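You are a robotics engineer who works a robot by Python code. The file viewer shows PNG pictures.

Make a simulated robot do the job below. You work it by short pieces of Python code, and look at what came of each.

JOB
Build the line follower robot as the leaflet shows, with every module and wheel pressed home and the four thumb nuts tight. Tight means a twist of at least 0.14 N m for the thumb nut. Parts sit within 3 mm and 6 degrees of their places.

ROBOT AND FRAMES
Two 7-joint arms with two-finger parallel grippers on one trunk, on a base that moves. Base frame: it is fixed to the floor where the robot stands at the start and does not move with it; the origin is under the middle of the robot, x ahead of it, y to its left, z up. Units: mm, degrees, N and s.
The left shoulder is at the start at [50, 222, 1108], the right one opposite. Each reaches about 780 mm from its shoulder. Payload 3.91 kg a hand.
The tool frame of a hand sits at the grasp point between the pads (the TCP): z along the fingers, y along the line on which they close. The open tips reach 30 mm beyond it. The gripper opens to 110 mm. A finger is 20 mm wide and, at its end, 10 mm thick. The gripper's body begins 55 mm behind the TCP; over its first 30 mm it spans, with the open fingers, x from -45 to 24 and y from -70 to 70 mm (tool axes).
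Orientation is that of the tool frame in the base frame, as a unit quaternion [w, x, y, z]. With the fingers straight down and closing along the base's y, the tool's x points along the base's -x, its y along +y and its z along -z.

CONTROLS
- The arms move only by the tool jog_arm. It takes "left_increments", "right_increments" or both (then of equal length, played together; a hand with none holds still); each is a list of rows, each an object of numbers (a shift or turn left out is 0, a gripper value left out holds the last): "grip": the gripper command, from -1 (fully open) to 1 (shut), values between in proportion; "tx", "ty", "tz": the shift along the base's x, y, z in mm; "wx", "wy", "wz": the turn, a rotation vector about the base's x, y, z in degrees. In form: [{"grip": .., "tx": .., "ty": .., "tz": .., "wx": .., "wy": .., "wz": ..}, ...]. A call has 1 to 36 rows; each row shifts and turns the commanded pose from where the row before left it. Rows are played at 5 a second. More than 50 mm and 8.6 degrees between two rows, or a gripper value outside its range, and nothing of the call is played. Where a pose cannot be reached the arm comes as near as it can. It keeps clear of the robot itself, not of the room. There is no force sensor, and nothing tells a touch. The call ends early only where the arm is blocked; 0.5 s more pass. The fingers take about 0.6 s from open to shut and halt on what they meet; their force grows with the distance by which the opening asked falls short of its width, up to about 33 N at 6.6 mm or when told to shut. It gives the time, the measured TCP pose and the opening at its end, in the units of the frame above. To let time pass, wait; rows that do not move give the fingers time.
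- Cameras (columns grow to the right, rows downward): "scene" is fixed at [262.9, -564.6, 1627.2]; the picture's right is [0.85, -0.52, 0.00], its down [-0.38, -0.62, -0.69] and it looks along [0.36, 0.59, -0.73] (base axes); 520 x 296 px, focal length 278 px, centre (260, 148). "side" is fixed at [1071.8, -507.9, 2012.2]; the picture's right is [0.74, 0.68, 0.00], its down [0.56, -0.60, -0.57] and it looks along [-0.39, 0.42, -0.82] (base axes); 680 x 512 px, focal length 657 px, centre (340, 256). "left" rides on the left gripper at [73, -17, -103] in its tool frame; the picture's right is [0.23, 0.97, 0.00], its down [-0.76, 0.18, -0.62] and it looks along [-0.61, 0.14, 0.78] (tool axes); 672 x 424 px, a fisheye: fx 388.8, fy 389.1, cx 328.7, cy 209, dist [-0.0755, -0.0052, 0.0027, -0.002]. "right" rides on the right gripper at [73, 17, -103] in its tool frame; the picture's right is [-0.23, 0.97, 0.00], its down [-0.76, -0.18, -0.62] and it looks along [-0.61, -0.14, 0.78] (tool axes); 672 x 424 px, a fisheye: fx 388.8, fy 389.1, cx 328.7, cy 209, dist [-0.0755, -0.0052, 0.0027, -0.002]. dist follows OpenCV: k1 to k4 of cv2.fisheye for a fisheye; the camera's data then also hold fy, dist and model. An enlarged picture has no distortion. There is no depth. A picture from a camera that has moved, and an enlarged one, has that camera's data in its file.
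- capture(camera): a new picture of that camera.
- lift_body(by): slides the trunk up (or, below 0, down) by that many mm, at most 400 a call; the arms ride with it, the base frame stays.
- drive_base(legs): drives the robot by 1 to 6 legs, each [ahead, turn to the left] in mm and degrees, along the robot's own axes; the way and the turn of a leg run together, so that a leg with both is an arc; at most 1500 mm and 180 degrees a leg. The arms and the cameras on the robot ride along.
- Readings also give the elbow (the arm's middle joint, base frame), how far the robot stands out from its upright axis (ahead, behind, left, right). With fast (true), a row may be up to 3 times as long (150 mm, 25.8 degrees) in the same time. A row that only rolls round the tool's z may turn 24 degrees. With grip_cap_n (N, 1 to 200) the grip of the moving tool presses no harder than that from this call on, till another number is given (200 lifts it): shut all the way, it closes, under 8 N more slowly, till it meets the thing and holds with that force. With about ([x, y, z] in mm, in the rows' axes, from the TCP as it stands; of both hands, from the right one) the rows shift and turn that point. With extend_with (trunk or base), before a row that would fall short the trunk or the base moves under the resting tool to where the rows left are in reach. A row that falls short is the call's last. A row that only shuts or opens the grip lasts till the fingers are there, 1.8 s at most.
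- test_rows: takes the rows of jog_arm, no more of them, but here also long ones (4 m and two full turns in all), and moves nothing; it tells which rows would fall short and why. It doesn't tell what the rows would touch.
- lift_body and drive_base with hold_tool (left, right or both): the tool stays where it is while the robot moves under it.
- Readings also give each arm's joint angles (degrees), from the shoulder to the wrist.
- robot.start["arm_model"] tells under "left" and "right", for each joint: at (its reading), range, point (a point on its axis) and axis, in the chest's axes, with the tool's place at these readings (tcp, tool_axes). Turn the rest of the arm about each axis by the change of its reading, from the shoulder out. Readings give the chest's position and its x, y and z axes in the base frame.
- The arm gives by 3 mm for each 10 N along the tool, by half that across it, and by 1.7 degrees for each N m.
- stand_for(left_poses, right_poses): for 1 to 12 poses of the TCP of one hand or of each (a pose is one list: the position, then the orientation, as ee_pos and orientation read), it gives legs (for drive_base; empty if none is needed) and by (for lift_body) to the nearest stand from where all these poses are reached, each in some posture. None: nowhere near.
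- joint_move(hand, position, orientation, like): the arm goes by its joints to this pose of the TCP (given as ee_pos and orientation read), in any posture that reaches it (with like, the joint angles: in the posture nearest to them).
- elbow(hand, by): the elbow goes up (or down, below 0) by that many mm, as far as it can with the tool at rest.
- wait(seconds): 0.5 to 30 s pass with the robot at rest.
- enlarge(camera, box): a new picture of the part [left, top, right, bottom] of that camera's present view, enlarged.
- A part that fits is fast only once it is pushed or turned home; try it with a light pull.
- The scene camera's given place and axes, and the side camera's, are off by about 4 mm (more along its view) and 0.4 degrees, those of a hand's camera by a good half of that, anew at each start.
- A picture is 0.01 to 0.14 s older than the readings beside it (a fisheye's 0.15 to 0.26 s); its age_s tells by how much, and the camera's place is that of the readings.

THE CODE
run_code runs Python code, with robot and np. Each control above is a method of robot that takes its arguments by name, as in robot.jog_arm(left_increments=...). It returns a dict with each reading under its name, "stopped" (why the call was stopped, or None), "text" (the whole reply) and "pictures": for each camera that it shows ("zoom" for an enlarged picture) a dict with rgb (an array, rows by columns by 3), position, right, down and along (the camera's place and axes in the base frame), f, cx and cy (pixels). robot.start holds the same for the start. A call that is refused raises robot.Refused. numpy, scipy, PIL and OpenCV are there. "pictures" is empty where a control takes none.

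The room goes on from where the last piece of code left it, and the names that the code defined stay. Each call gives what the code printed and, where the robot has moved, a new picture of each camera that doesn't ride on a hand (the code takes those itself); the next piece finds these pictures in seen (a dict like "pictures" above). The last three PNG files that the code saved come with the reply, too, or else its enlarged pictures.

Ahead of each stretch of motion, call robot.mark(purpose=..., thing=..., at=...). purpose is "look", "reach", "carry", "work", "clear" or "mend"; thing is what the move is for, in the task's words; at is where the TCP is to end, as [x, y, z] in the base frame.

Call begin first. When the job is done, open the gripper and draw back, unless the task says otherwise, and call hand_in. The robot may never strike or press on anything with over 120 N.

Request:
begin()

```text
The code runs in /workdir/runs/start0.
time_s: 0.0
left_ee_pos: [443.8, 194.0, 1176.2]
left_orientation: [0.0, -0.001, 1.0, 0.0]
left_finger_gap: 110.0
left_joint angles: [121.2, 36.3, -87.0, 81.1, -66.9, 114.3, -129.4]
left_elbow: [266.0, 380.6, 1235.7]
right_ee_pos: [302.7, -156.8, 1135.3]
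right_orientation: [-0.001, 0.0, 1.0, 0.001]
right_finger_gap: 110.3
right_joint angles: [109.8, 42.8, -65.1, 116.9, -56.8, 115.2, -94.9]
right_elbow: [262.3, -409.7, 1192.2]
trunk travel left (down, up): [-350.0, 132.0]
robot x, y, heading: [0.5, 2.7, 0.1]
stands out: [492.0, 293.0, 447.0, 479.0]
chest position: [0.8, -0.5, 1108.6]
chest axes: [[1.0, 0.0, 0.0], [0.0, 1.0, 0.0], [0.0, 0.0, 1.0]]
at 0 s; pictures: scene, side
```

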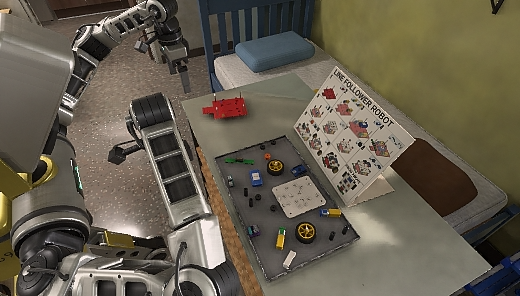

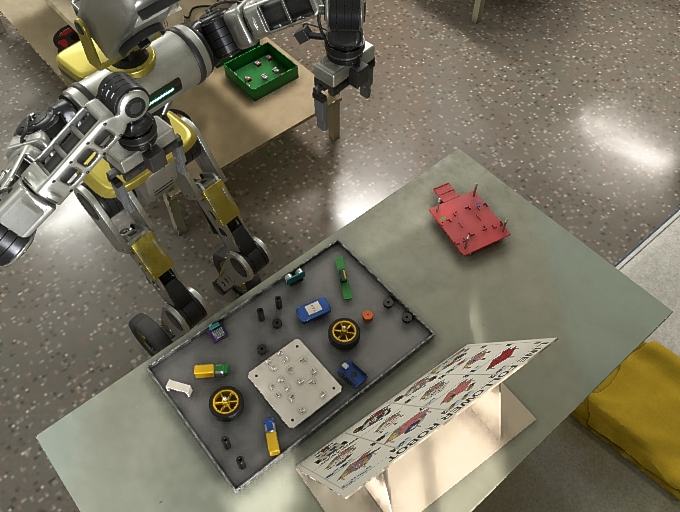

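```python
import numpy as np, cv2
from PIL import Image
print(robot.start.keys())
print(robot.start['arm_model'])
def save(p,name):
    Image.fromarray(p['rgb']).save(name)
r=robot.enlarge(camera='scene',box=[285,60,425,210])
p=r['pictures']['zoom']; print({k:v for k,v in p.items() if k!='rgb'}, p['rgb'].shape)
save(p,'leaf.png')
```

```text
dict_keys(['stopped', 'text', 'time_s', 'left_ee_pos', 'left_orientation', 'left_finger_gap', 'left_joint angles', 'left_elbow', 'right_ee_pos', 'right_orientation', 'right_finger_gap', 'right_joint angles', 'right_elbow', 'trunk travel left (down, up)', 'robot x, y, heading', 'stands out', 'chest position', 'chest axes', 'pictures', 'arm_model'])
{'left': {'at': [121.23, 36.34, -87.02, 81.13, -66.85, 114.25, -129.39], 'range': [[-66.0, 170.0], [-23.0, 147.0], [-147.0, 147.0], [2.0, 144.0], [-164.0, 164.0], [-115.0, 115.0], [-172.0, 172.0]], 'point': [[50.0, 157.8, 0.0], [50.0, 222.2, 0.0], [111.5, 275.1, 37.3], [264.6, 382.5, 131.3], [330.1, 331.9, 176.4], [443.6, 194.1, 256.9], [443.7, 194.1, 201.9]], 'axis': [[0.0, -1.0, 0.0], [-0.5184, 0.0, 0.8551], [-0.6888, -0.5926, -0.4176], [0.544, -0.0418, -0.838], [-0.5797, 0.7034, -0.4114], [0.7717, 0.636, 0.0002], [-0.0006, 0.0004, 1.0]], 'slides': [False, False, False, False, False, False, False], 'tcp': [443.8, 194.1, 66.9], 'tool_axes': [[-1.0, -0.0018, -0.0006], [-0.0018, 1.0, -0.0004], [0.0006, -0.0004, -1.0]]}, 'right': {'at': [109.77, 42.81, -65.15, 116.93, -56.77, 115.16, -94.9], 'range': [[-66.0, 170.0], [-23.0, 147.0], [-147.0, 147.0], [2.0, 144.0], [-164.0, 164.0], [-115.0, 115.0], [-172.0, 172.0]], 'point': [[50.0, -157.8, 0.0], [50.0, -222.2, 0.0], [111.6, -282.9, 22.2], [264.2, -411.2, 85.9], [287.7, -334.2, 135.1], [302.9, -157.7, 218.6], [302.9, -157.6, 163.6]], 'axis': [[0.0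, -1.0, 0.0], [0.3382, 0.0, -0.9411], [0.6904, -0.6795, 0.2481], [-0.5757, -0.3084, 0.7573], [0.0779, 0.9013, 0.4262], [-0.9963, 0.0856, 0.001], [-0.0009, 0.0012, -1.0]], 'slides': [False, False, False, False, False, False, False], 'tcp': [302.8, -157.5, 28.6], 'tool_axes': [[-1.0, 0.0002, 0.0009], [0.0002, 1.0, 0.0012], [-0.0009, 0.0012, -1.0]]}}
{'position': array([ 262.9, -564.6, 1627.2]), 'right': array([ 0.8523, -0.523 ,  0.    ]), 'down': array([-0.3798, -0.619 , -0.6875]), 'along': array([ 0.3595,  0.5859, -0.7262]), 'f': 549.0, 'cx': 72.5, 'cy': 173.7, 'age_s': 0.105} (296, 520, 3)
at 0 s; pictures: leaf.png
```

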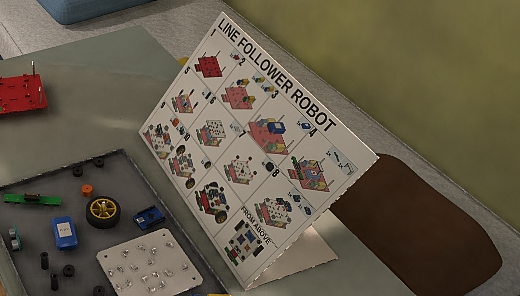

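```python
for c in ['left','right']:
    r=robot.capture(camera=c); p=r['pictures'][c]; save(p,c+'.png')
    print({k:v for k,v in p.items() if k!='rgb'})
```

```text
{'position': array([ 369.8,  175.6, 1276.9]), 'right': array([-2.296e-01,  9.733e-01,  7.000e-04]), 'down': array([0.7606, 0.1791, 0.6239]), 'along': array([ 0.6072,  0.1438, -0.7814]), 'f': 388.8, 'cx': 328.7, 'cy': 209.0, 'fy': 389.1, 'dist': array([-0.0755, -0.0052,  0.0027, -0.002 ]), 'model': 'fisheye', 'age_s': 0.22}
{'position': array([ 229.1, -140.5, 1240.4]), 'right': array([0.2257, 0.9742, 0.0019]), 'down': array([ 0.7618, -0.1777,  0.6229]), 'along': array([ 0.6072, -0.1392, -0.7823]), 'f': 388.8, 'cx': 328.7, 'cy': 209.0, 'fy': 389.1, 'dist': array([-0.0755, -0.0052,  0.0027, -0.002 ]), 'model': 'fisheye', 'age_s': 0.239}
at 0 s; pictures: left.png, right.png
```

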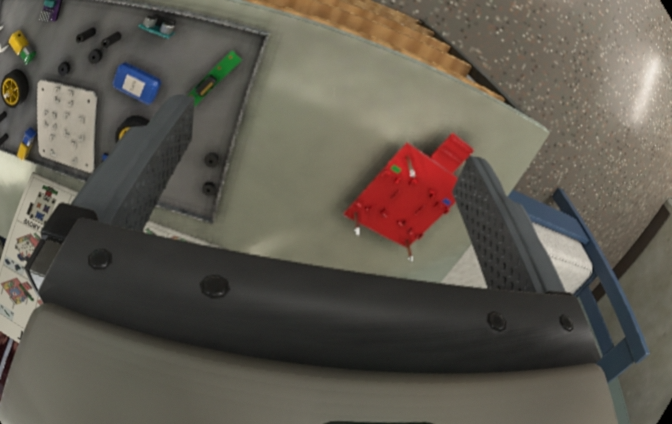

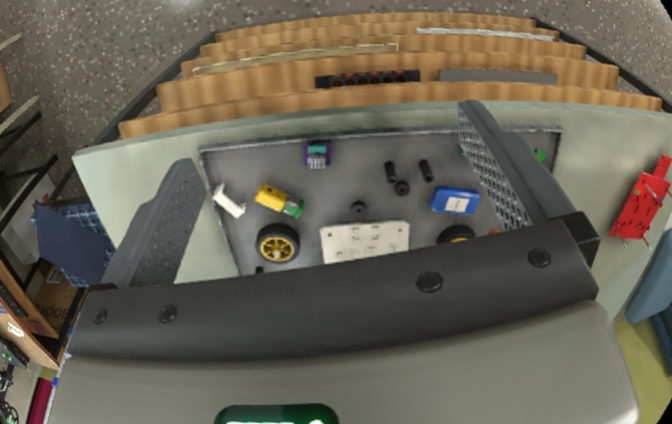

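```python
def ray(p,u,v):
    u=np.asarray(u,float);v=np.asarray(v,float)
    fy=p.get('fy',p['f'])
    x=(u-p['cx'])/p['f']; y=(v-p['cy'])/fy
    if p.get('model')=='fisheye':
        pts=np.stack([x,y],-1).reshape(-1,1,2)
        und=cv2.fisheye.undistortPoints(pts,np.eye(3),np.array(p['dist'],float)).reshape(x.shape+(2,))
        x=und[...,0];y=und[...,1]
    d=x[...,None]*np.array(p['right'])+y[...,None]*np.array(p['down'])+np.array(p['along'])
    return d/np.linalg.norm(d,axis=-1,keepdims=True)
def proj(p,P):
    P=np.asarray(P,float)-np.array(p['position'])
    X=P@np.array(p['right']);Y=P@np.array(p['down']);Z=P@np.array(p['along'])
    fy=p.get('fy',p['f'])
    if p.get('model')=='fisheye':
        r=np.hypot(X,Y); th=np.arctan2(r,Z); k=p['dist']
        td=th*(1+k[0]*th**2+k[1]*th**4+k[2]*th**6+k[3]*th**8)
        s=td/np.maximum(r,1e-9)
        return np.stack([p['cx']+p['f']*X*s,p['cy']+fy*Y*s],-1)
    return np.stack([p['cx']+p['f']*X/Z,p['cy']+fy*Y/Z],-1)
def onz(p,u,v,z):
    d=ray(p,u,v); o=np.array(p['position']); t=(z-o[2])/d[...,2]
    return o+d*t[...,None]
def tri(*obs):
    A=np.zeros((3,3));b=np.zeros(3);L=[]
    for p,u,v in obs:
        d=ray(p,u,v);o=np.array(p['position']);M=np.eye(3)-np.outer(d,d);A+=M;b+=M@o;L.append((M,o))
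    X=np.linalg.solve(A,b)
    return X,[round(float(np.linalg.norm(M@(X-o))),2) for M,o in L]
def zoom(cam,box):
    return robot.enlarge(camera=cam,box=[int(b) for b in box])['pictures']['zoom']
def mosaic(cam,box,S=6):
    base=robot.start['pictures'][cam]; H,W=base['rgb'].shape[:2]
    tw,th=int(W/S),int(H/S)
    x0,y0,x1,y1=box
    out=np.zeros(((y1-y0)*S,(x1-x0)*S,3),np.float32); wsum=np.zeros(out.shape[:2],np.float32)
    P=dict(base);P['f']=base['f']*S;P['cx']=(base['cx']-x0)*S;P['cy']=(base['cy']-y0)*S
    nx=int(np.ceil((x1-x0-tw)/(tw-4)))+1 if x1-x0>tw else 1
    ny=int(np.ceil((y1-y0-th)/(th-4)))+1 if y1-y0>th else 1
    for xx in np.linspace(x0,max(x0,x1-tw),nx):
        for yy in np.linspace(y0,max(y0,y1-th),ny):
            z=zoom(cam,[xx,yy,xx+tw,yy+th])
            s=P['f']/z['f']
            M=np.array([[s,0,P['cx']-z['cx']*s],[0,s,P['cy']-z['cy']*s]])
            im=cv2.warpAffine(z['rgb'].astype(np.float32),M,out.shape[1::-1],flags=cv2.INTER_CUBIC,borderMode=cv2.BORDER_REPLICATE)
            m=np.zeros(z['rgb'].shape[:2],np.float32);m[1:-1,1:-1]=1
            m=cv2.distanceTransform(m.astype(np.uint8),cv2.DIST_L2,3)+1e-3
            w=cv2.warpAffine(m,M,out.shape[1::-1])
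            out+=im*w[...,None];wsum+=w
    P['rgb']=np.clip(out/np.maximum(wsum,1e-6)[...,None],0,255).astype(np.uint8)
    return P
LM=mosaic('scene',[288,60,420,212])
save(LM,'leafm.png'); print(LM['rgb'].shape)
```

```text
(912, 792, 3)
at 0 s; pictures: leafm.png
```

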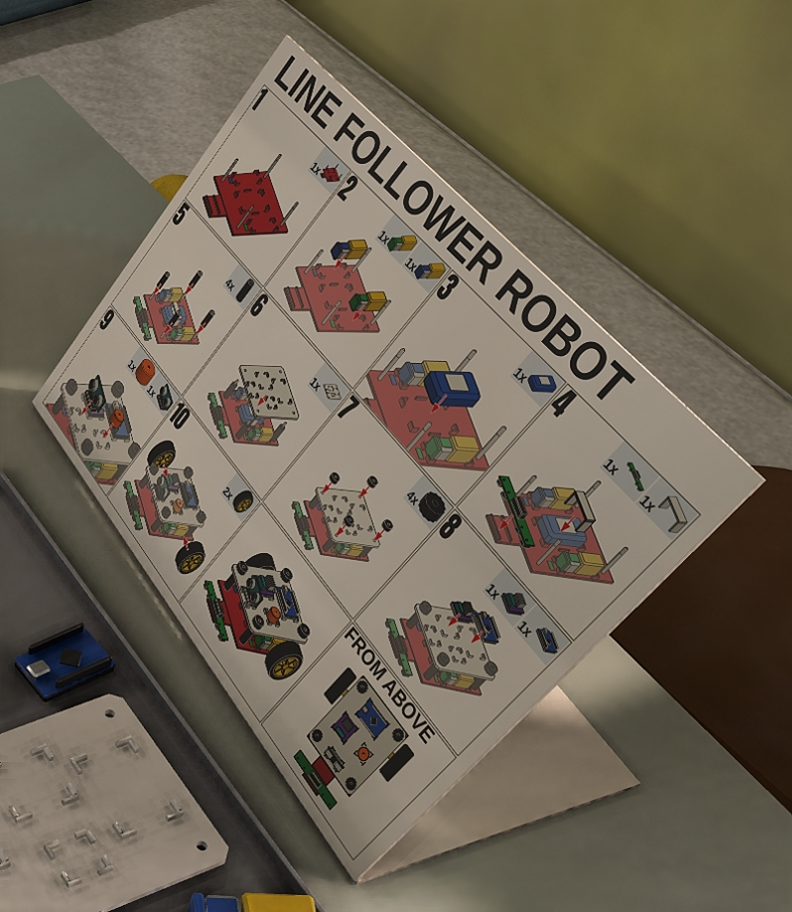

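```python
src=np.float32([[288,36],[765,480],[359,882],[33,403]])
W,H=2200,1600
Hm=cv2.getPerspectiveTransform(src,np.float32([[0,0],[W,0],[W,H],[0,H]]))
LR=cv2.warpPerspective(LM['rgb'],Hm,(W,H),flags=cv2.INTER_CUBIC)
LR=np.clip(LR*1.5,0,255).astype(np.uint8)
Image.fromarray(LR[120:1150,0:1120]).save('l1.png')
Image.fromarray(LR[120:1150,1080:]).save('l2.png')
Image.fromarray(LR[1050:,:]).save('l3.png')
```

```text
at 0 s; pictures: l1.png, l2.png
```

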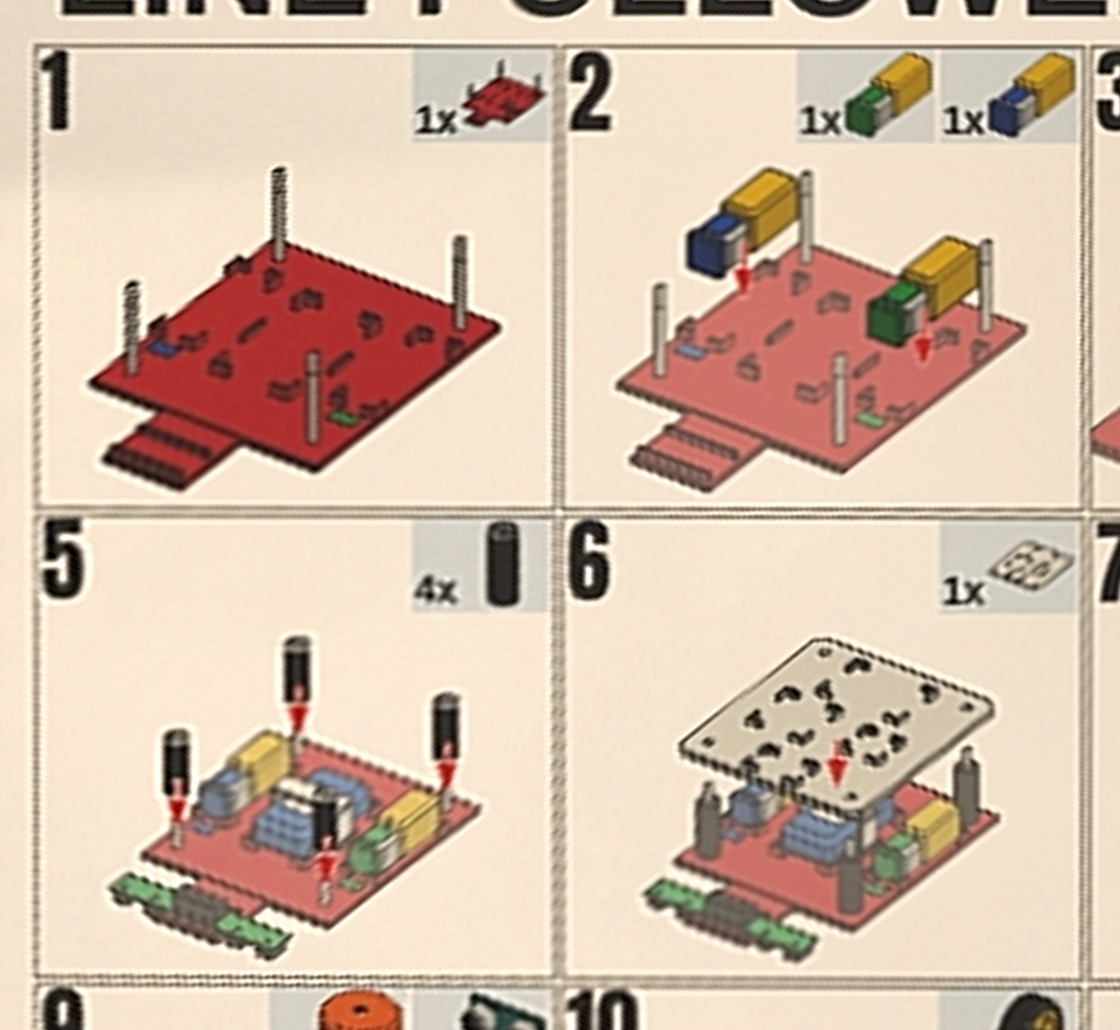

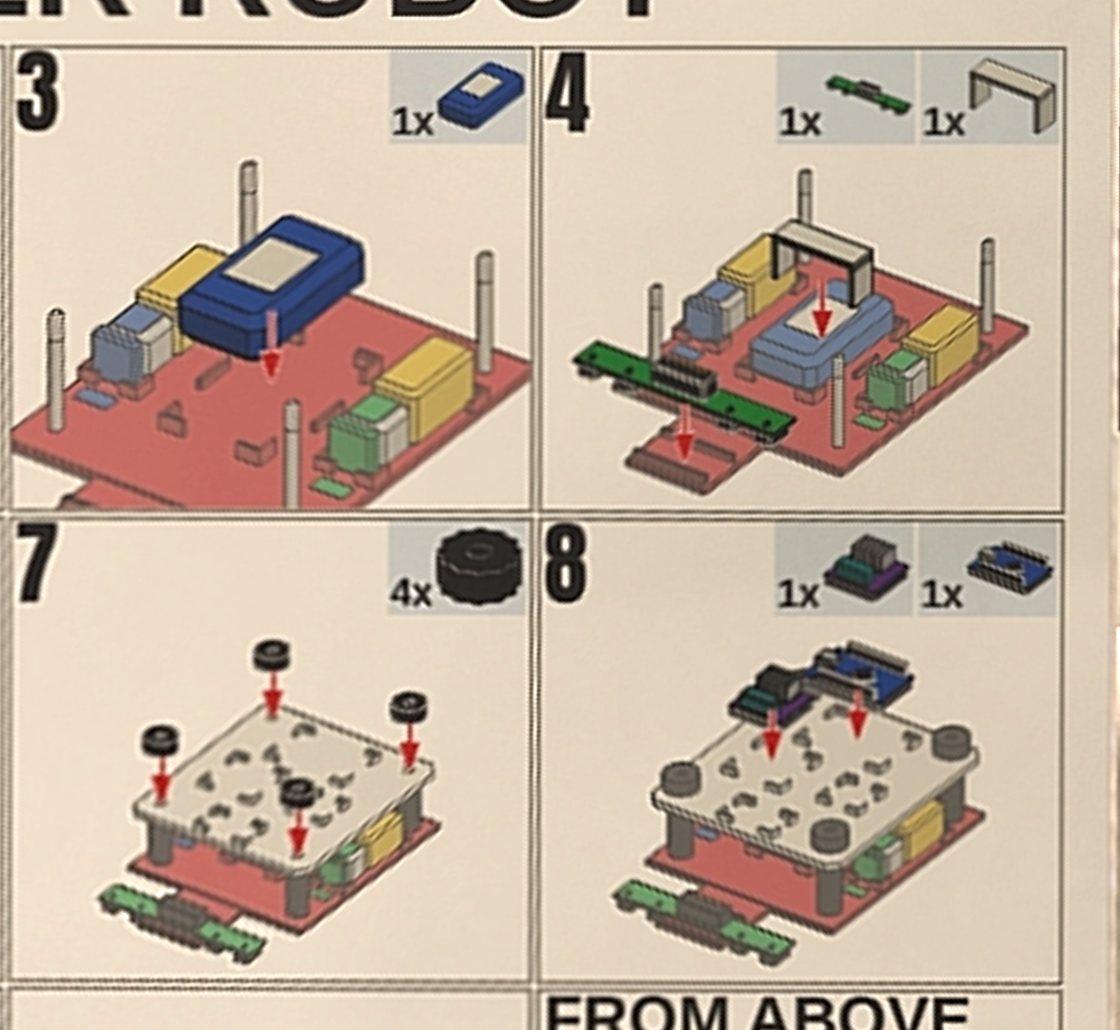

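```python
Image.fromarray(LR[1080:,0:1120]).save('l3.png')
Image.fromarray(LR[1080:,1080:]).save('l4.png')
```

```text
at 0 s; pictures: l3.png, l4.png
```

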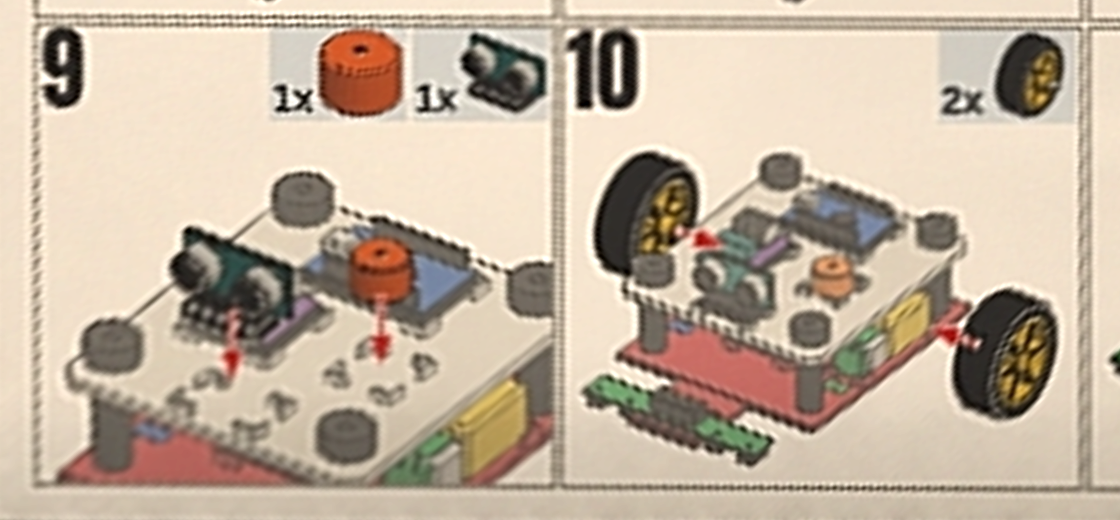

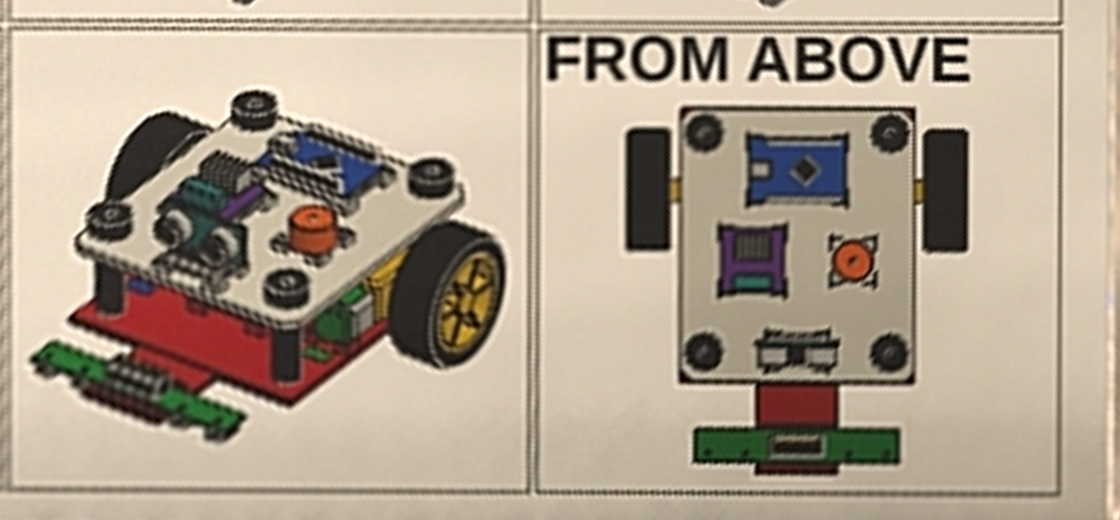

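```python
TM=mosaic('side',[140,230,445,500])
save(TM,'traym.png'); print(TM['rgb'].shape)
CM=mosaic('side',[415,170,528,262])
save(CM,'chm.png')
```

```text
(1620, 1830, 3)
at 0 s; pictures: traym.png, chm.png
```

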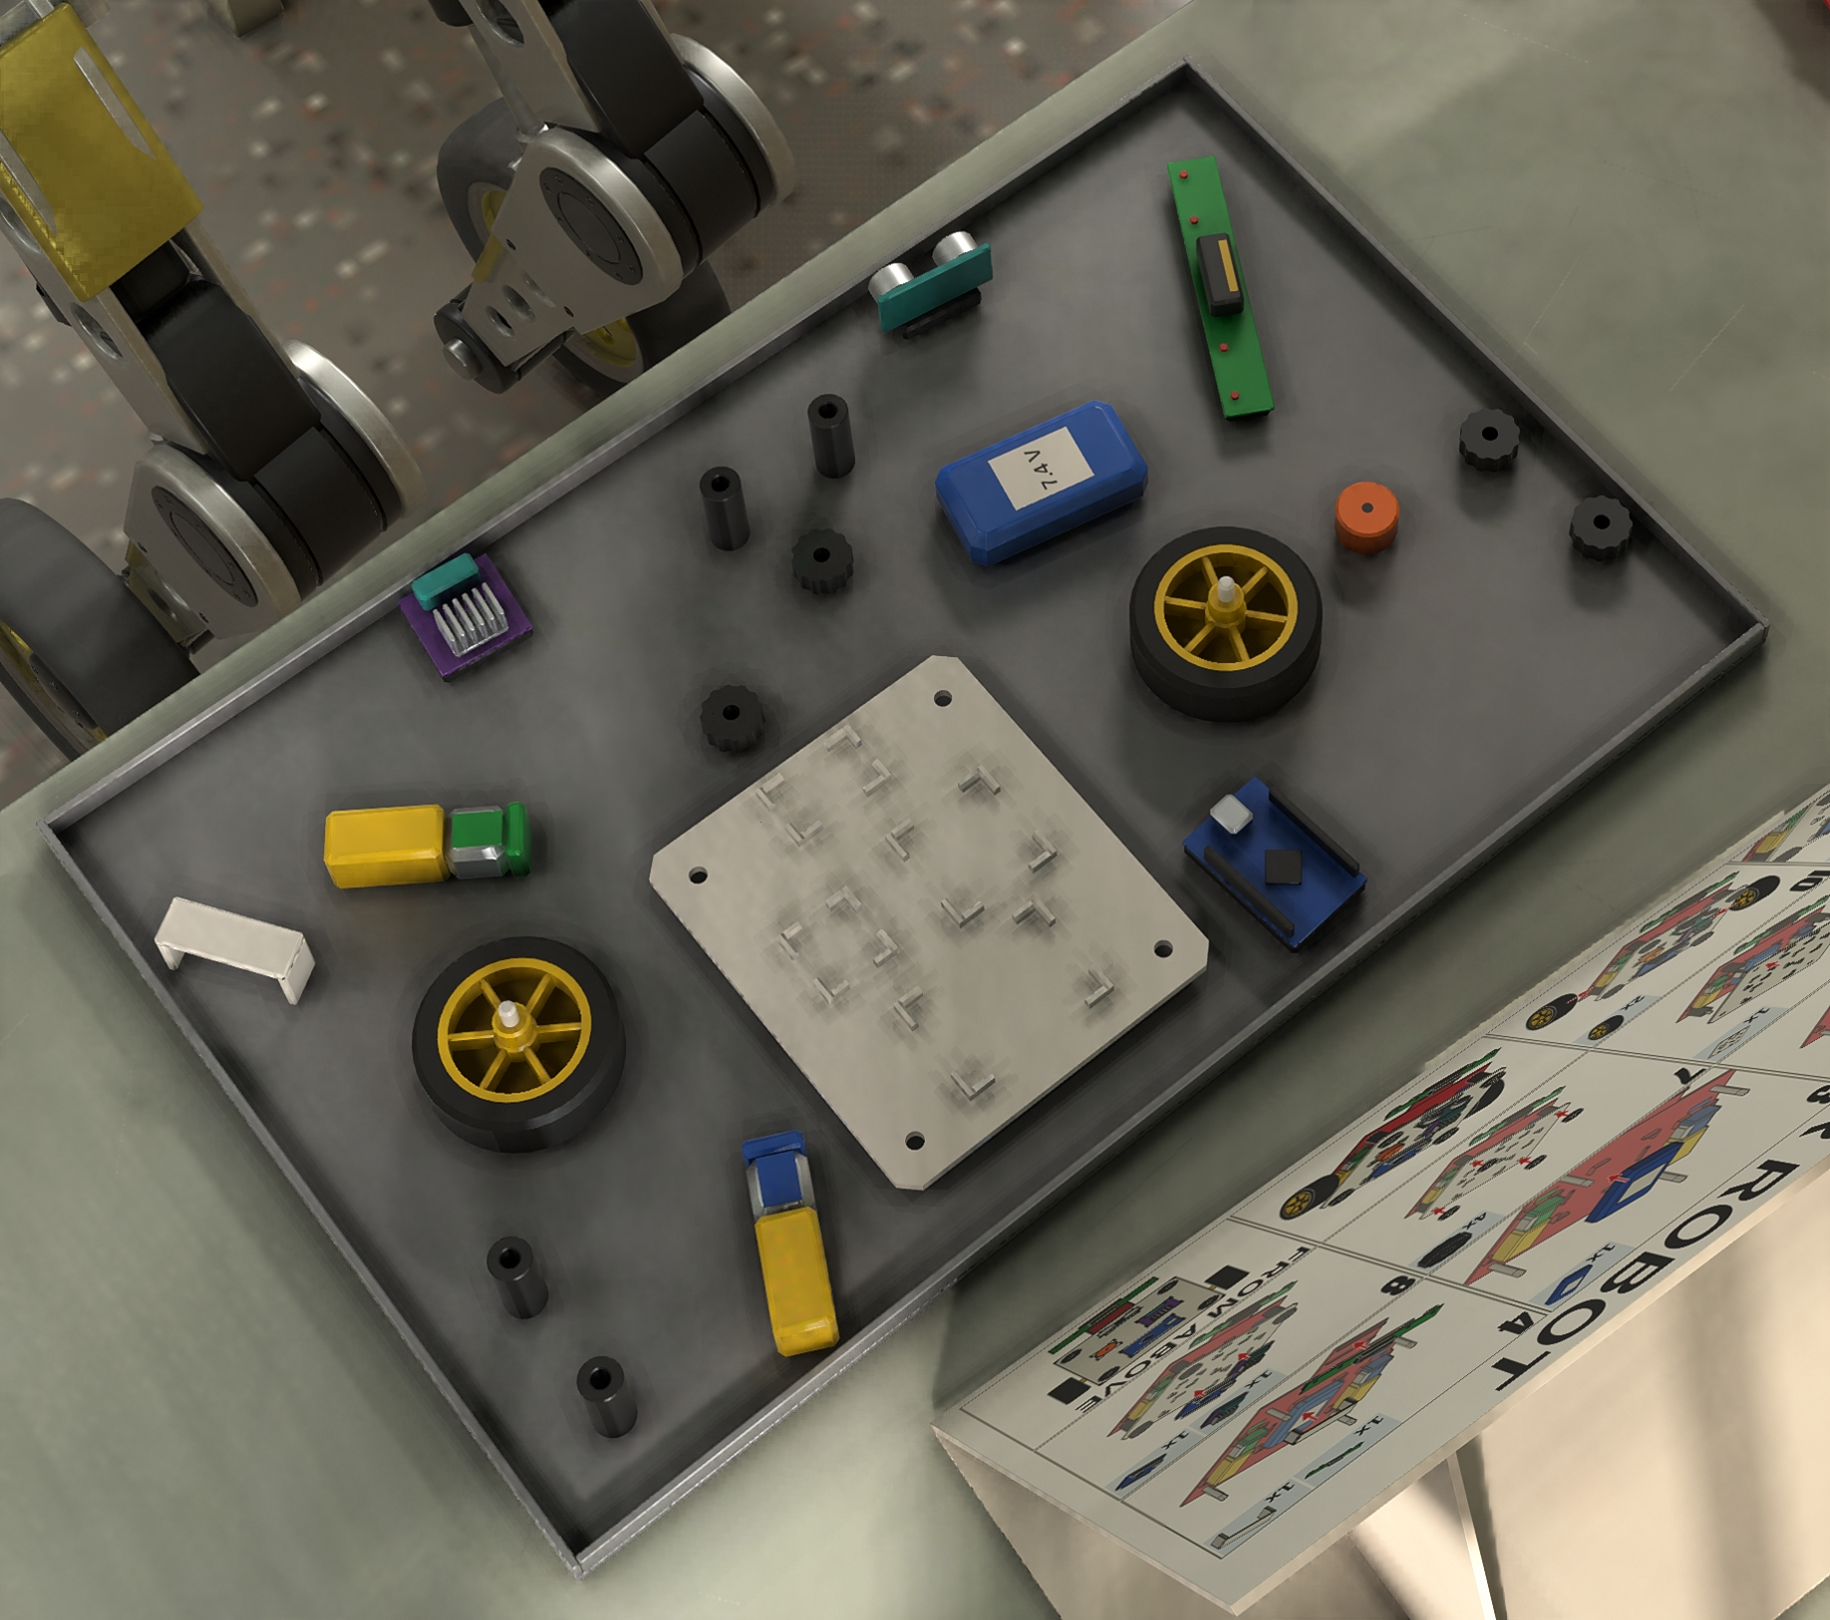

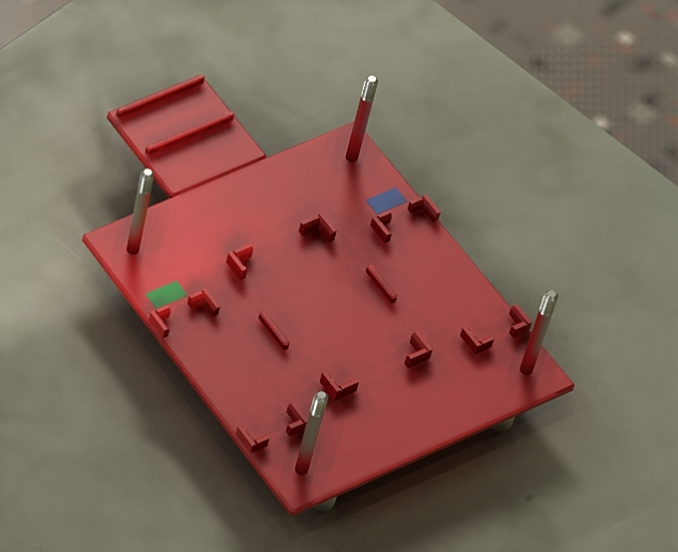

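```python
TS=mosaic('scene',[205,130,370,290])
save(TS,'trays.png'); print(TS['rgb'].shape)
CS=mosaic('scene',[185,82,271,131])
save(CS,'chs.png')
```

```text
(960, 990, 3)
at 0 s; pictures: trays.png, chs.png
```

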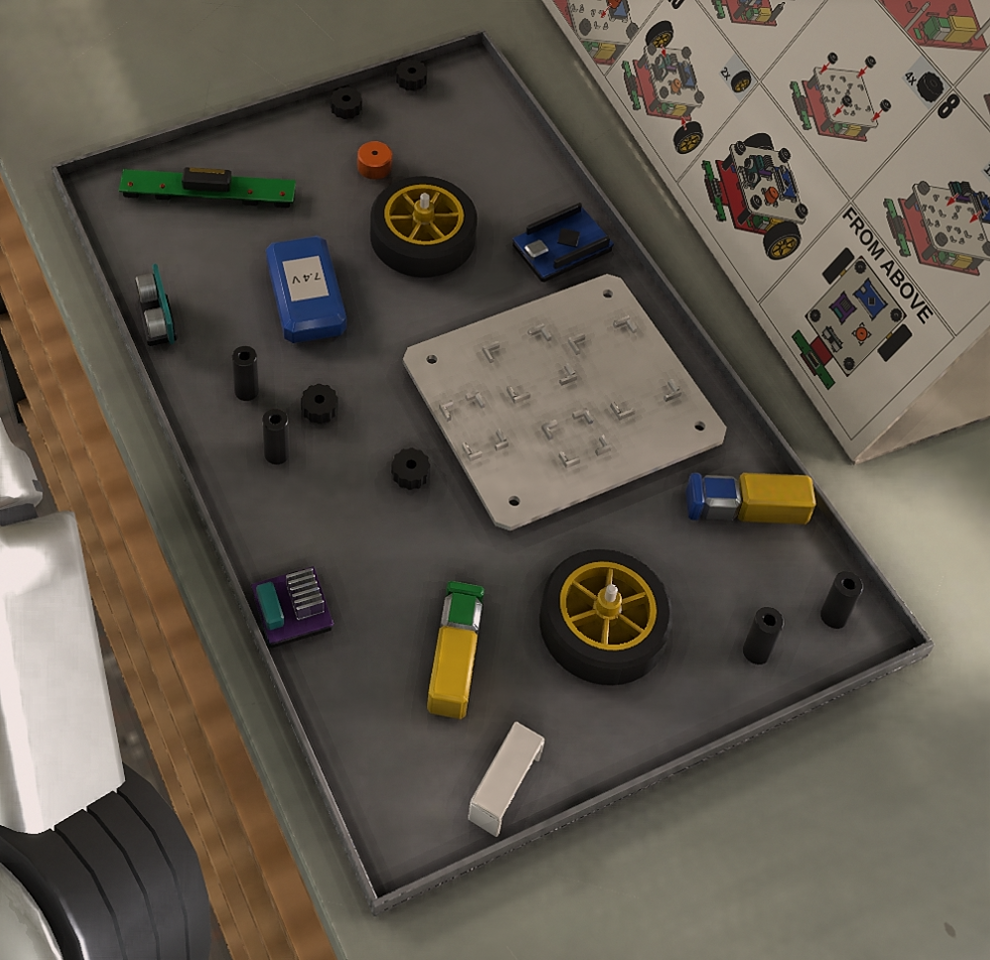

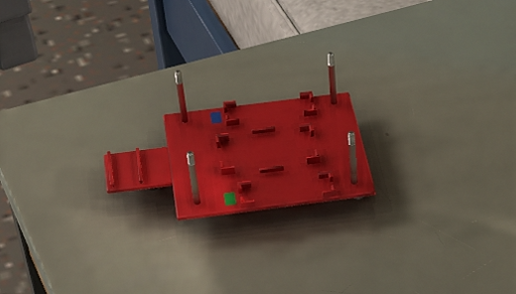

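```python
np.set_printoptions(precision=1,suppress=True,linewidth=150)
C={'h1':((943,698),(431,359)),'h2':((1163,948),(608,293)),'h3':((915,1141),(699,426)),'h4':((698,875),(514,500)),
'n1':((1490,434),(346,97)),'n2':((1601,522),(412,70)),'n3':((821,555),(319,399)),'n4':((731,712),(411,464)),
's1':((828,410),(244,354)),'s2':((720,484),(274,417)),'s3':((510,1259),(769,618)),'s4':((600,1379),(848,583)),
'buz':((1367,508),(374,152)),'w1':((1226,582),(424,197)),'w2':((508,1008),(611,588)),
'tc1':((1186,60),(55,166)),'tc2':((1768,626),(484,33)),'tc3':((578,1558),(931,645)),'tc4':((39,822),(374,902))}
for k,(a,b) in C.items(): print(k,*tri((TM,*a),(TS,*b)))
C2={'pFR':((372,78),(178,72)),'pFL':((147,172),(190,154)),'pRR':((551,294),(331,54)),'pRL':((320,395),(351,133)),
'blue':((386,201),(216,118)),'green':((166,294),(230,199)),'cFL':((83,236),(177,218)),'cRL':((293,510),(375,193)),'cRR':((573,385),(349,93)),'t1':((107,116),(107,190)),'t2':((203,76),(104,152))}
for k,(a,b) in C2.items(): print(k,*tri((CM,*a),(CS,*b)))
L0=zoom('left',[330,120,490,270]); save(L0,'a.png')
R0=zoom('right',[190,120,400,280]); save(R0,'b.png')
L1=zoom('left',[0,0,260,220]); save(L1,'c.png')
```

```text
h1 [ 601.5 -122.9  833.5] [0.43, 0.43]
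h2 [ 716.4 -139.2  835. ] [0.63, 0.63]
h3 [ 703.  -237.8  833.9] [0.64, 0.64]
h4 [ 588.3 -222.   834.1] [0.5, 0.5]
n1 [669.7  78.3 834.2] [0.06, 0.06]
n2 [720.4  76.8 834.3] [0.43, 0.43]
n3 [ 532.8 -112.4  833.4] [0.41, 0.41]
n4 [ 553.6 -174.4  833.8] [0.61, 0.61]
s1 [504.6 -78.9 856.8] [0.08, 0.08]
s2 [ 498.3 -123.4  856.4] [0.3, 0.3]
s3 [ 647.2 -351.   857.7] [0.55, 0.55]
s4 [ 693.6 -357.3  857.6] [0.72, 0.72]
buz [658.3  26.4 836. ] [0.1, 0.1]
w1 [651.6 -38.4 861.4] [0.59, 0.59]
w2 [ 589.  -299.1  862. ] [0.56, 0.56]
tc1 [481.4 126.5 831. ] [0.43, 0.43]
tc2 [785.9  86.2 828.4] [0.93, 0.93]
tc3 [ 719.6 -395.5  831.9] [2.45, 2.45]
tc4 [ 415.  -354.2  831.3] [0.57, 0.57]
pFR [632.1 429.4 883.7] [0.95, 0.95]
pFL [597.5 335.6 883.3] [0.84, 0.84]
pRR [740.9 388.6 884.2] [0.74, 0.74]
pRL [706.3 294.9 884.4] [0.45, 0.45]
blue [654.5 420.9 837.2] [0.69, 0.69]
green [620.2 327.1 837.8] [0.67, 0.67]
cFL [578.7 329.7 835.9] [0.39, 0.39]
cRL [714.9 279.2 836.7] [1.12, 1.12]
cRR [757.8 395.2 837.5] [0.93, 0.93]
t1 [548.  384.  836.4] [0.34, 0.34]
t2 [563.7 425.  837.7] [0.39, 0.39]
at 0 s; pictures: a.png, b.png, c.png
```

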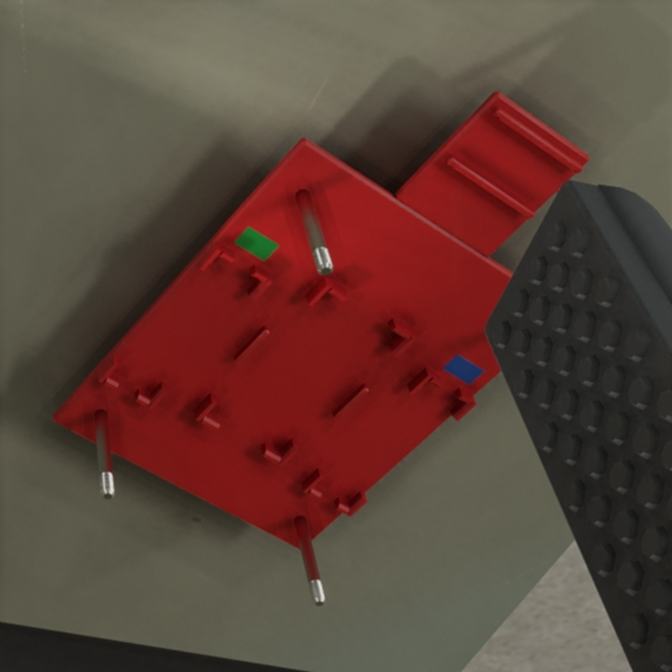

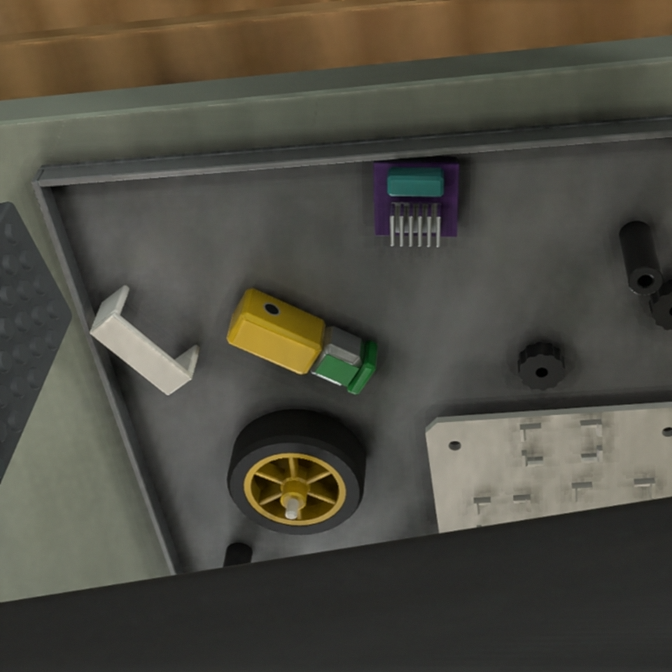

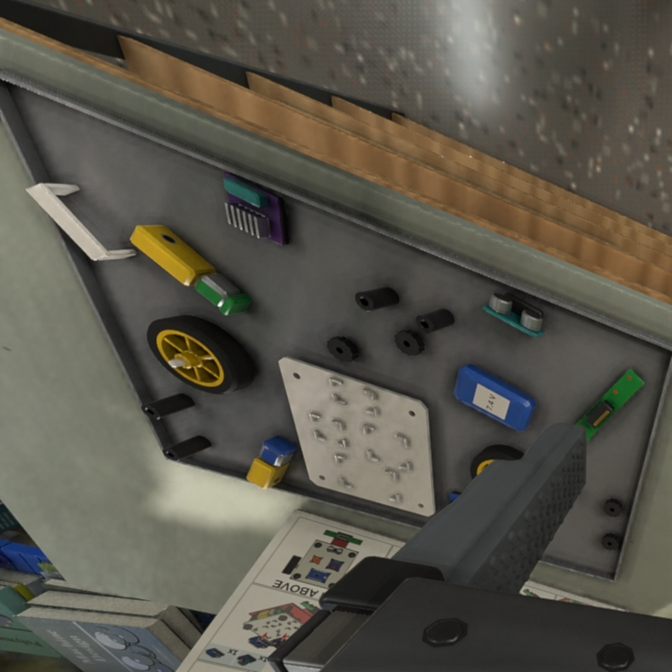

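```python
a=zoom('right',[310,190,420,280]); save(a,'a.png'); Rdeck=a
b=zoom('left',[20,65,125,185]); save(b,'b.png'); Ldeck=b
c=zoom('side',[100,100,330,380]); save(c,'c.png'); Sbase=c
```

```text
at 0 s; pictures: a.png, b.png, c.png
```

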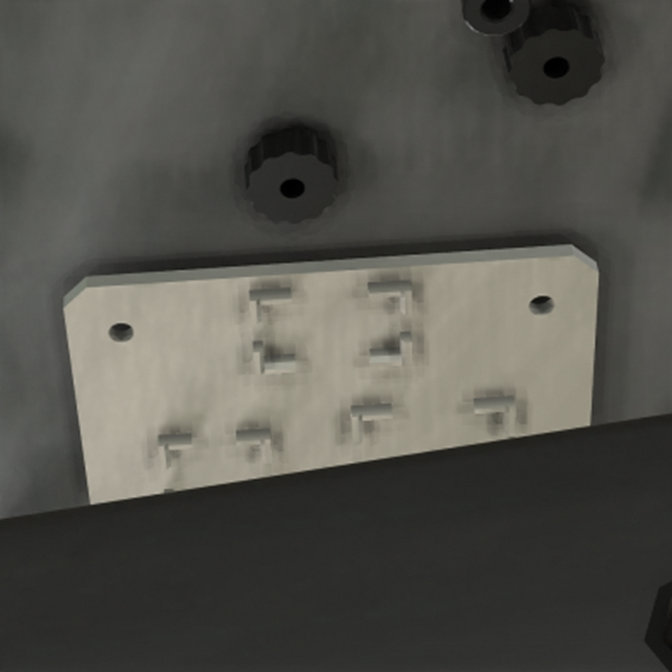

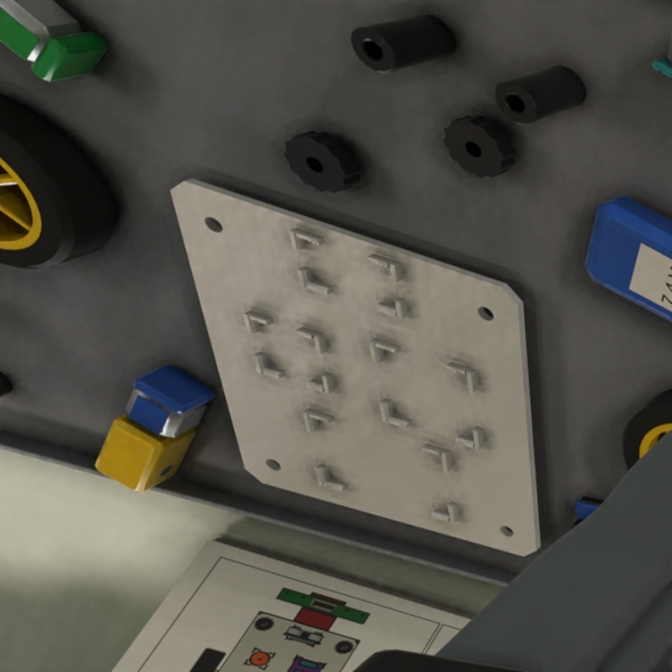

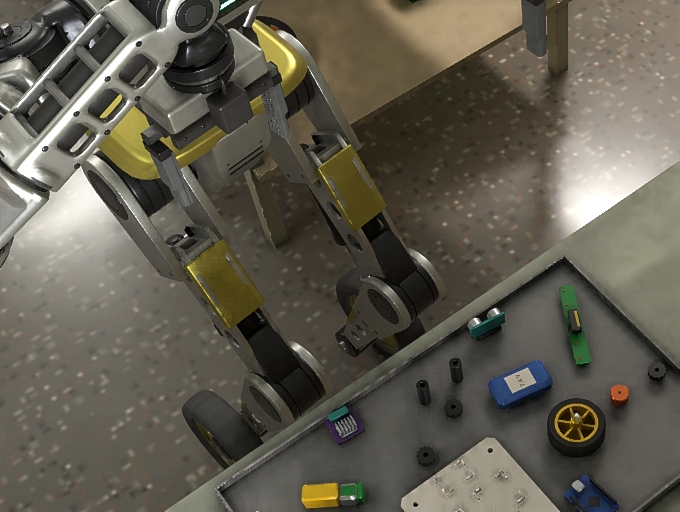

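```python
S0=robot.start['pictures']['side']; C0=robot.start['pictures']['scene']
for uv in [(457,147),(36,437),(672,315)]: print('table',onz(S0,*uv,818))
print(tri((S0,457,147),(C0,181,101)))
print('leaflet', tri((LM,359,882),(TM,932,1426)), tri((LM,765,480),(TM,1236,1612)), tri((LM,288,36),(S0,557,338)))
print(onz(LM,33,403,818))
def ony(p,u,v,y):
    d=ray(p,u,v); o=np.array(p['position']); return o+d*(y-o[1])/d[1]
for y in (80,120,160): print('knee',ony(Sbase,412,318,y),ony(Sbase,293,428,-y-30), ony(Sbase,345,343,y-60))
Q=[0,0,1,0]
for poses in ([[741,389,900]+Q],[[741,389,900]+Q,[694,-357,880]+Q],[[741,389,900]+Q,[720,77,860]+Q],[[830,0,900]+Q],[[900,0,900]+Q]):
    try: 
        r=robot.stand_for(left_poses=poses); print(r['text'])
    except Exception as e: print(e)
```

```text
table [498.8 548.6 818. ]
table [ 369.8 -579.2  818. ]
table [1119.3  463.2  818. ]
(array([502.1, 542.6, 823.3]), [1.06, 1.06])
leaflet (array([ 766.9, -296.4,  825.1]), [1.86, 1.86]) (array([ 914.1, -324.6, 1084. ]), [0.52, 0.52]) (array([ 994. ,   84.8, 1083.7]), [0.06, 0.06])
[851.3 118.1 818. ]
knee [202.5  80.  459.4] [  67.5 -110.   191.8] [ 85.2  20.  330.7]
knee [143.3 120.  353.7] [ 168.5 -150.   374.8] [ 10.4  60.  203.3]
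knee [ 84.2 160.  248.1] [ 269.4 -190.   557.8] [-64.3 100.   75.9]
legs: [[0.0, 45.0], [212.1, 0.0], [0.0, -75.0]]
by: 0.0
legs: None
by: None
legs: [[0.0, 45.0], [212.1, 0.0], [0.0, -75.0]]
by: 0.0
legs: [[0.0, 45.0], [212.1, 0.0], [0.0, -135.0]]
by: 0.0
legs: [[0.0, 45.0], [212.1, 0.0], [0.0, -135.0]]
by: 0.0
at 0 s; pictures: scene, side
```

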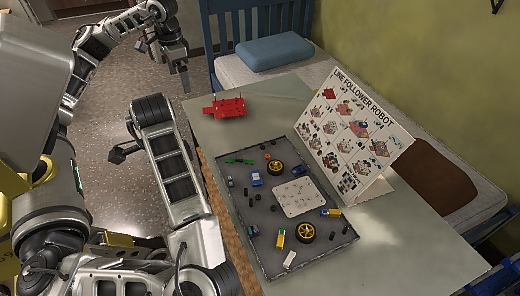

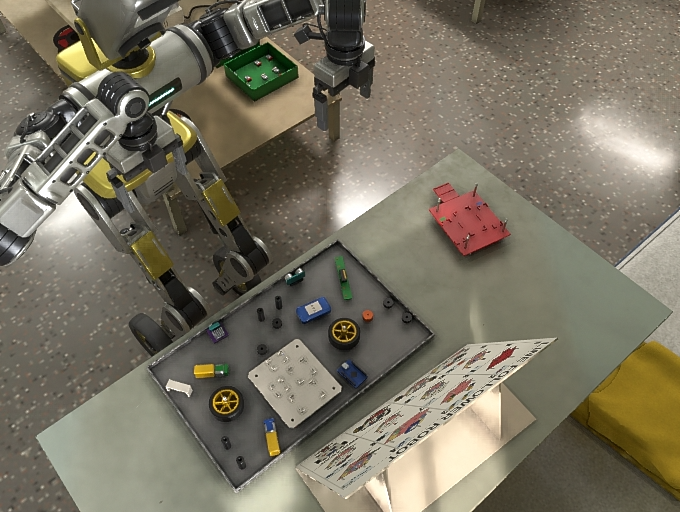

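```python
from scipy.spatial.transform import Rotation as Rot
from scipy.optimize import least_squares
AM=robot.start['arm_model']
def q2R(q): return Rot.from_quat([q[1],q[2],q[3],q[0]]).as_matrix()
def R2q(R):
    x,y,z,w=Rot.from_matrix(R).as_quat(); return [float(w),float(x),float(y),float(z)]
def rv(v): return Rot.from_rotvec(np.radians(v)).as_matrix()
def Rz(a): return rv([0,0,a])
def Ry(a): return rv([0,a,0])
def Rx(a): return rv([a,0,0])
def _rot(ax,a):
    K=np.array([[0,-ax[2],ax[1]],[ax[2],0,-ax[0]],[-ax[1],ax[0],0]]); return np.eye(3)+np.sin(a)*K+(1-np.cos(a))*K@K
def fk(h,q,full=False):
    m=AM[h];R=np.eye(3);t=np.zeros(3);pts=[];axs=[]
    for i in range(7):
        ax=np.array(m['axis'][i]);ax=ax/np.linalg.norm(ax);p=np.array(m['point'][i])
        pts.append(R@p+t);axs.append(R@ax)
        Ri=_rot(ax,np.radians(q[i]-m['at'][i]));t=R@(p-Ri@p)+t;R=R@Ri
    P=R@np.array(m['tcp'])+t;RR=R@np.array(m['tool_axes']).T
    return (P,RR,pts,axs) if full else (P,RR)
for h in AM:
    pts=np.array(AM[h]['point']);print(h,np.linalg.norm(pts[3]-pts[1]),np.linalg.norm(pts[5]-pts[3]),np.linalg.norm(pts[5]-AM[h]['tcp']))
def legs2pose(legs,x=0.5,y=2.7,th=0.1):
    for d,a in legs:
        t=np.radians(th);ar=np.radians(a)
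        if abs(a)<1e-6: x+=d*np.cos(t);y+=d*np.sin(t)
        else: x+=d/ar*(np.sin(t+ar)-np.sin(t));y+=-d/ar*(np.cos(t+ar)-np.cos(t))
        th+=a
    return np.array([x,y,th])
nrm=np.array([np.cos(np.radians(-6.6)),np.sin(np.radians(-6.6))])
for X in (640,680,720,760,800):
  for Y in (-100,100,250):
    r=robot.stand_for(left_poses=[[X,Y+120,900]+Q],right_poses=[[X-25,Y-120,900]+Q])
    if r['legs'] is not None:
        b=legs2pose(r['legs']); print(X,Y,b,'dist',(np.array([500,545])-b[:2])@nrm,r['by'])
    else: print(X,Y,None)
```

```text
left 298.31014062549065 288.6363109520353 190.0001052631287
right 298.297586312729 288.737302751134 190.00013157890183
640 -100 [150.2 152.9 -14.9] dist 302.40414706136727 0.0
640 100 [150.2 152.9   0.1] dist 302.40414706136727 0.0
640 250 [150.2 152.9   0.1] dist 302.40414706136727 0.0
680 -100 [150.2 152.9 -14.9] dist 302.40414706136727 0.0
680 100 [150.2 152.9   0.1] dist 302.40414706136727 0.0
680 250 [150.1 227.9   0.1] dist 311.10024857554293 0.0
720 -100 None
720 100 [150.2 152.9   0.1] dist 302.40414706136727 0.0
720 250 [150.1 227.9   0.1] dist 311.10024857554293 0.0
760 -100 None
760 100 None
760 250 None
800 -100 None
800 100 None
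800 250 None
at 0 s; pictures: scene, side
```

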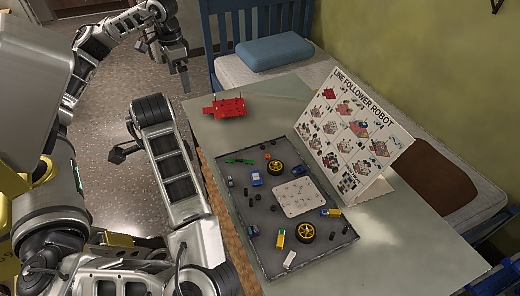

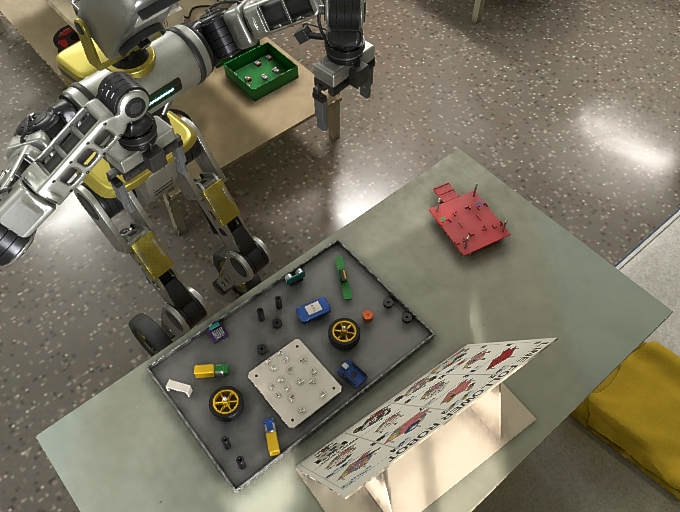

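```python
def sym(p,uvR,uvL,y0=1):
    f=lambda X: np.r_[proj(p,[X[0],y0-X[1],X[2]])-uvR,proj(p,[X[0],y0+X[1],X[2]])-uvL]
    s=least_squares(f,[100,100,400]);return s.x,s.fun
print(sym(Sbase,(189,272),(351,147)),sym(Sbase,(229,328),(385,203)),sym(Sbase,(264,302),(357,228)))
a=zoom('side',[120,240,280,360]); save(a,'a.png'); Sb2=a
b=zoom('scene',[0,60,260,296]); save(b,'b.png')
```

```text
(array([ 25.4, 151.7, 655.9]), array([-1.2, -1.7,  1.3,  1.8])) (array([ 84.3, 151.9, 573.4]), array([-0.9, -1.1,  1. ,  1.2])) (array([ 88.4,  90.2, 575. ]), array([-0.4, -0.5,  0.4,  0.5]))
at 0 s; pictures: a.png, b.png
```

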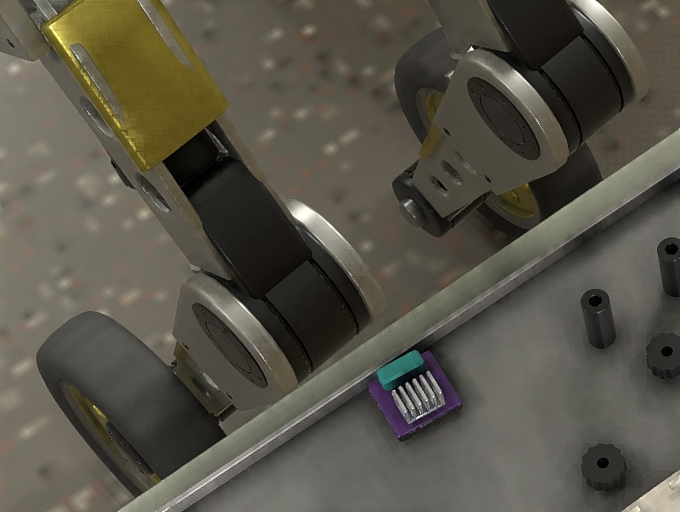

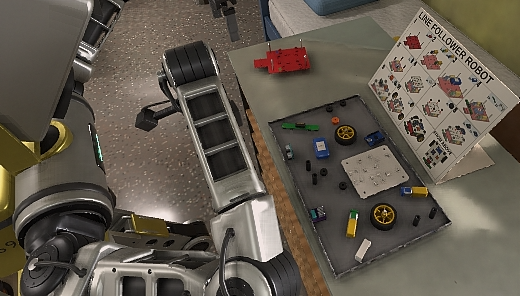

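```python
for hw in (45,55,65):
    print(hw,ony(Sb2,228,338,-120-hw),ony(Sb2,504,115,122-hw), ony(Sb2,560,165,122-hw))
a=zoom('right',[130,0,620,160]); save(a,'a.png')
b=zoom('left',[200,0,560,160]); save(b,'b.png')
```

```text
45 [ 141.1 -165.   445.5] [134.3  77.  429.9] [189.4  77.  424.6]
55 [ 168.3 -175.   491.2] [150.4  67.  456.9] [204.5  67.  451.8]
65 [ 195.4 -185.   536.8] [166.4  57.  484. ] [219.6  57.  478.9]
at 0 s; pictures: a.png, b.png
```

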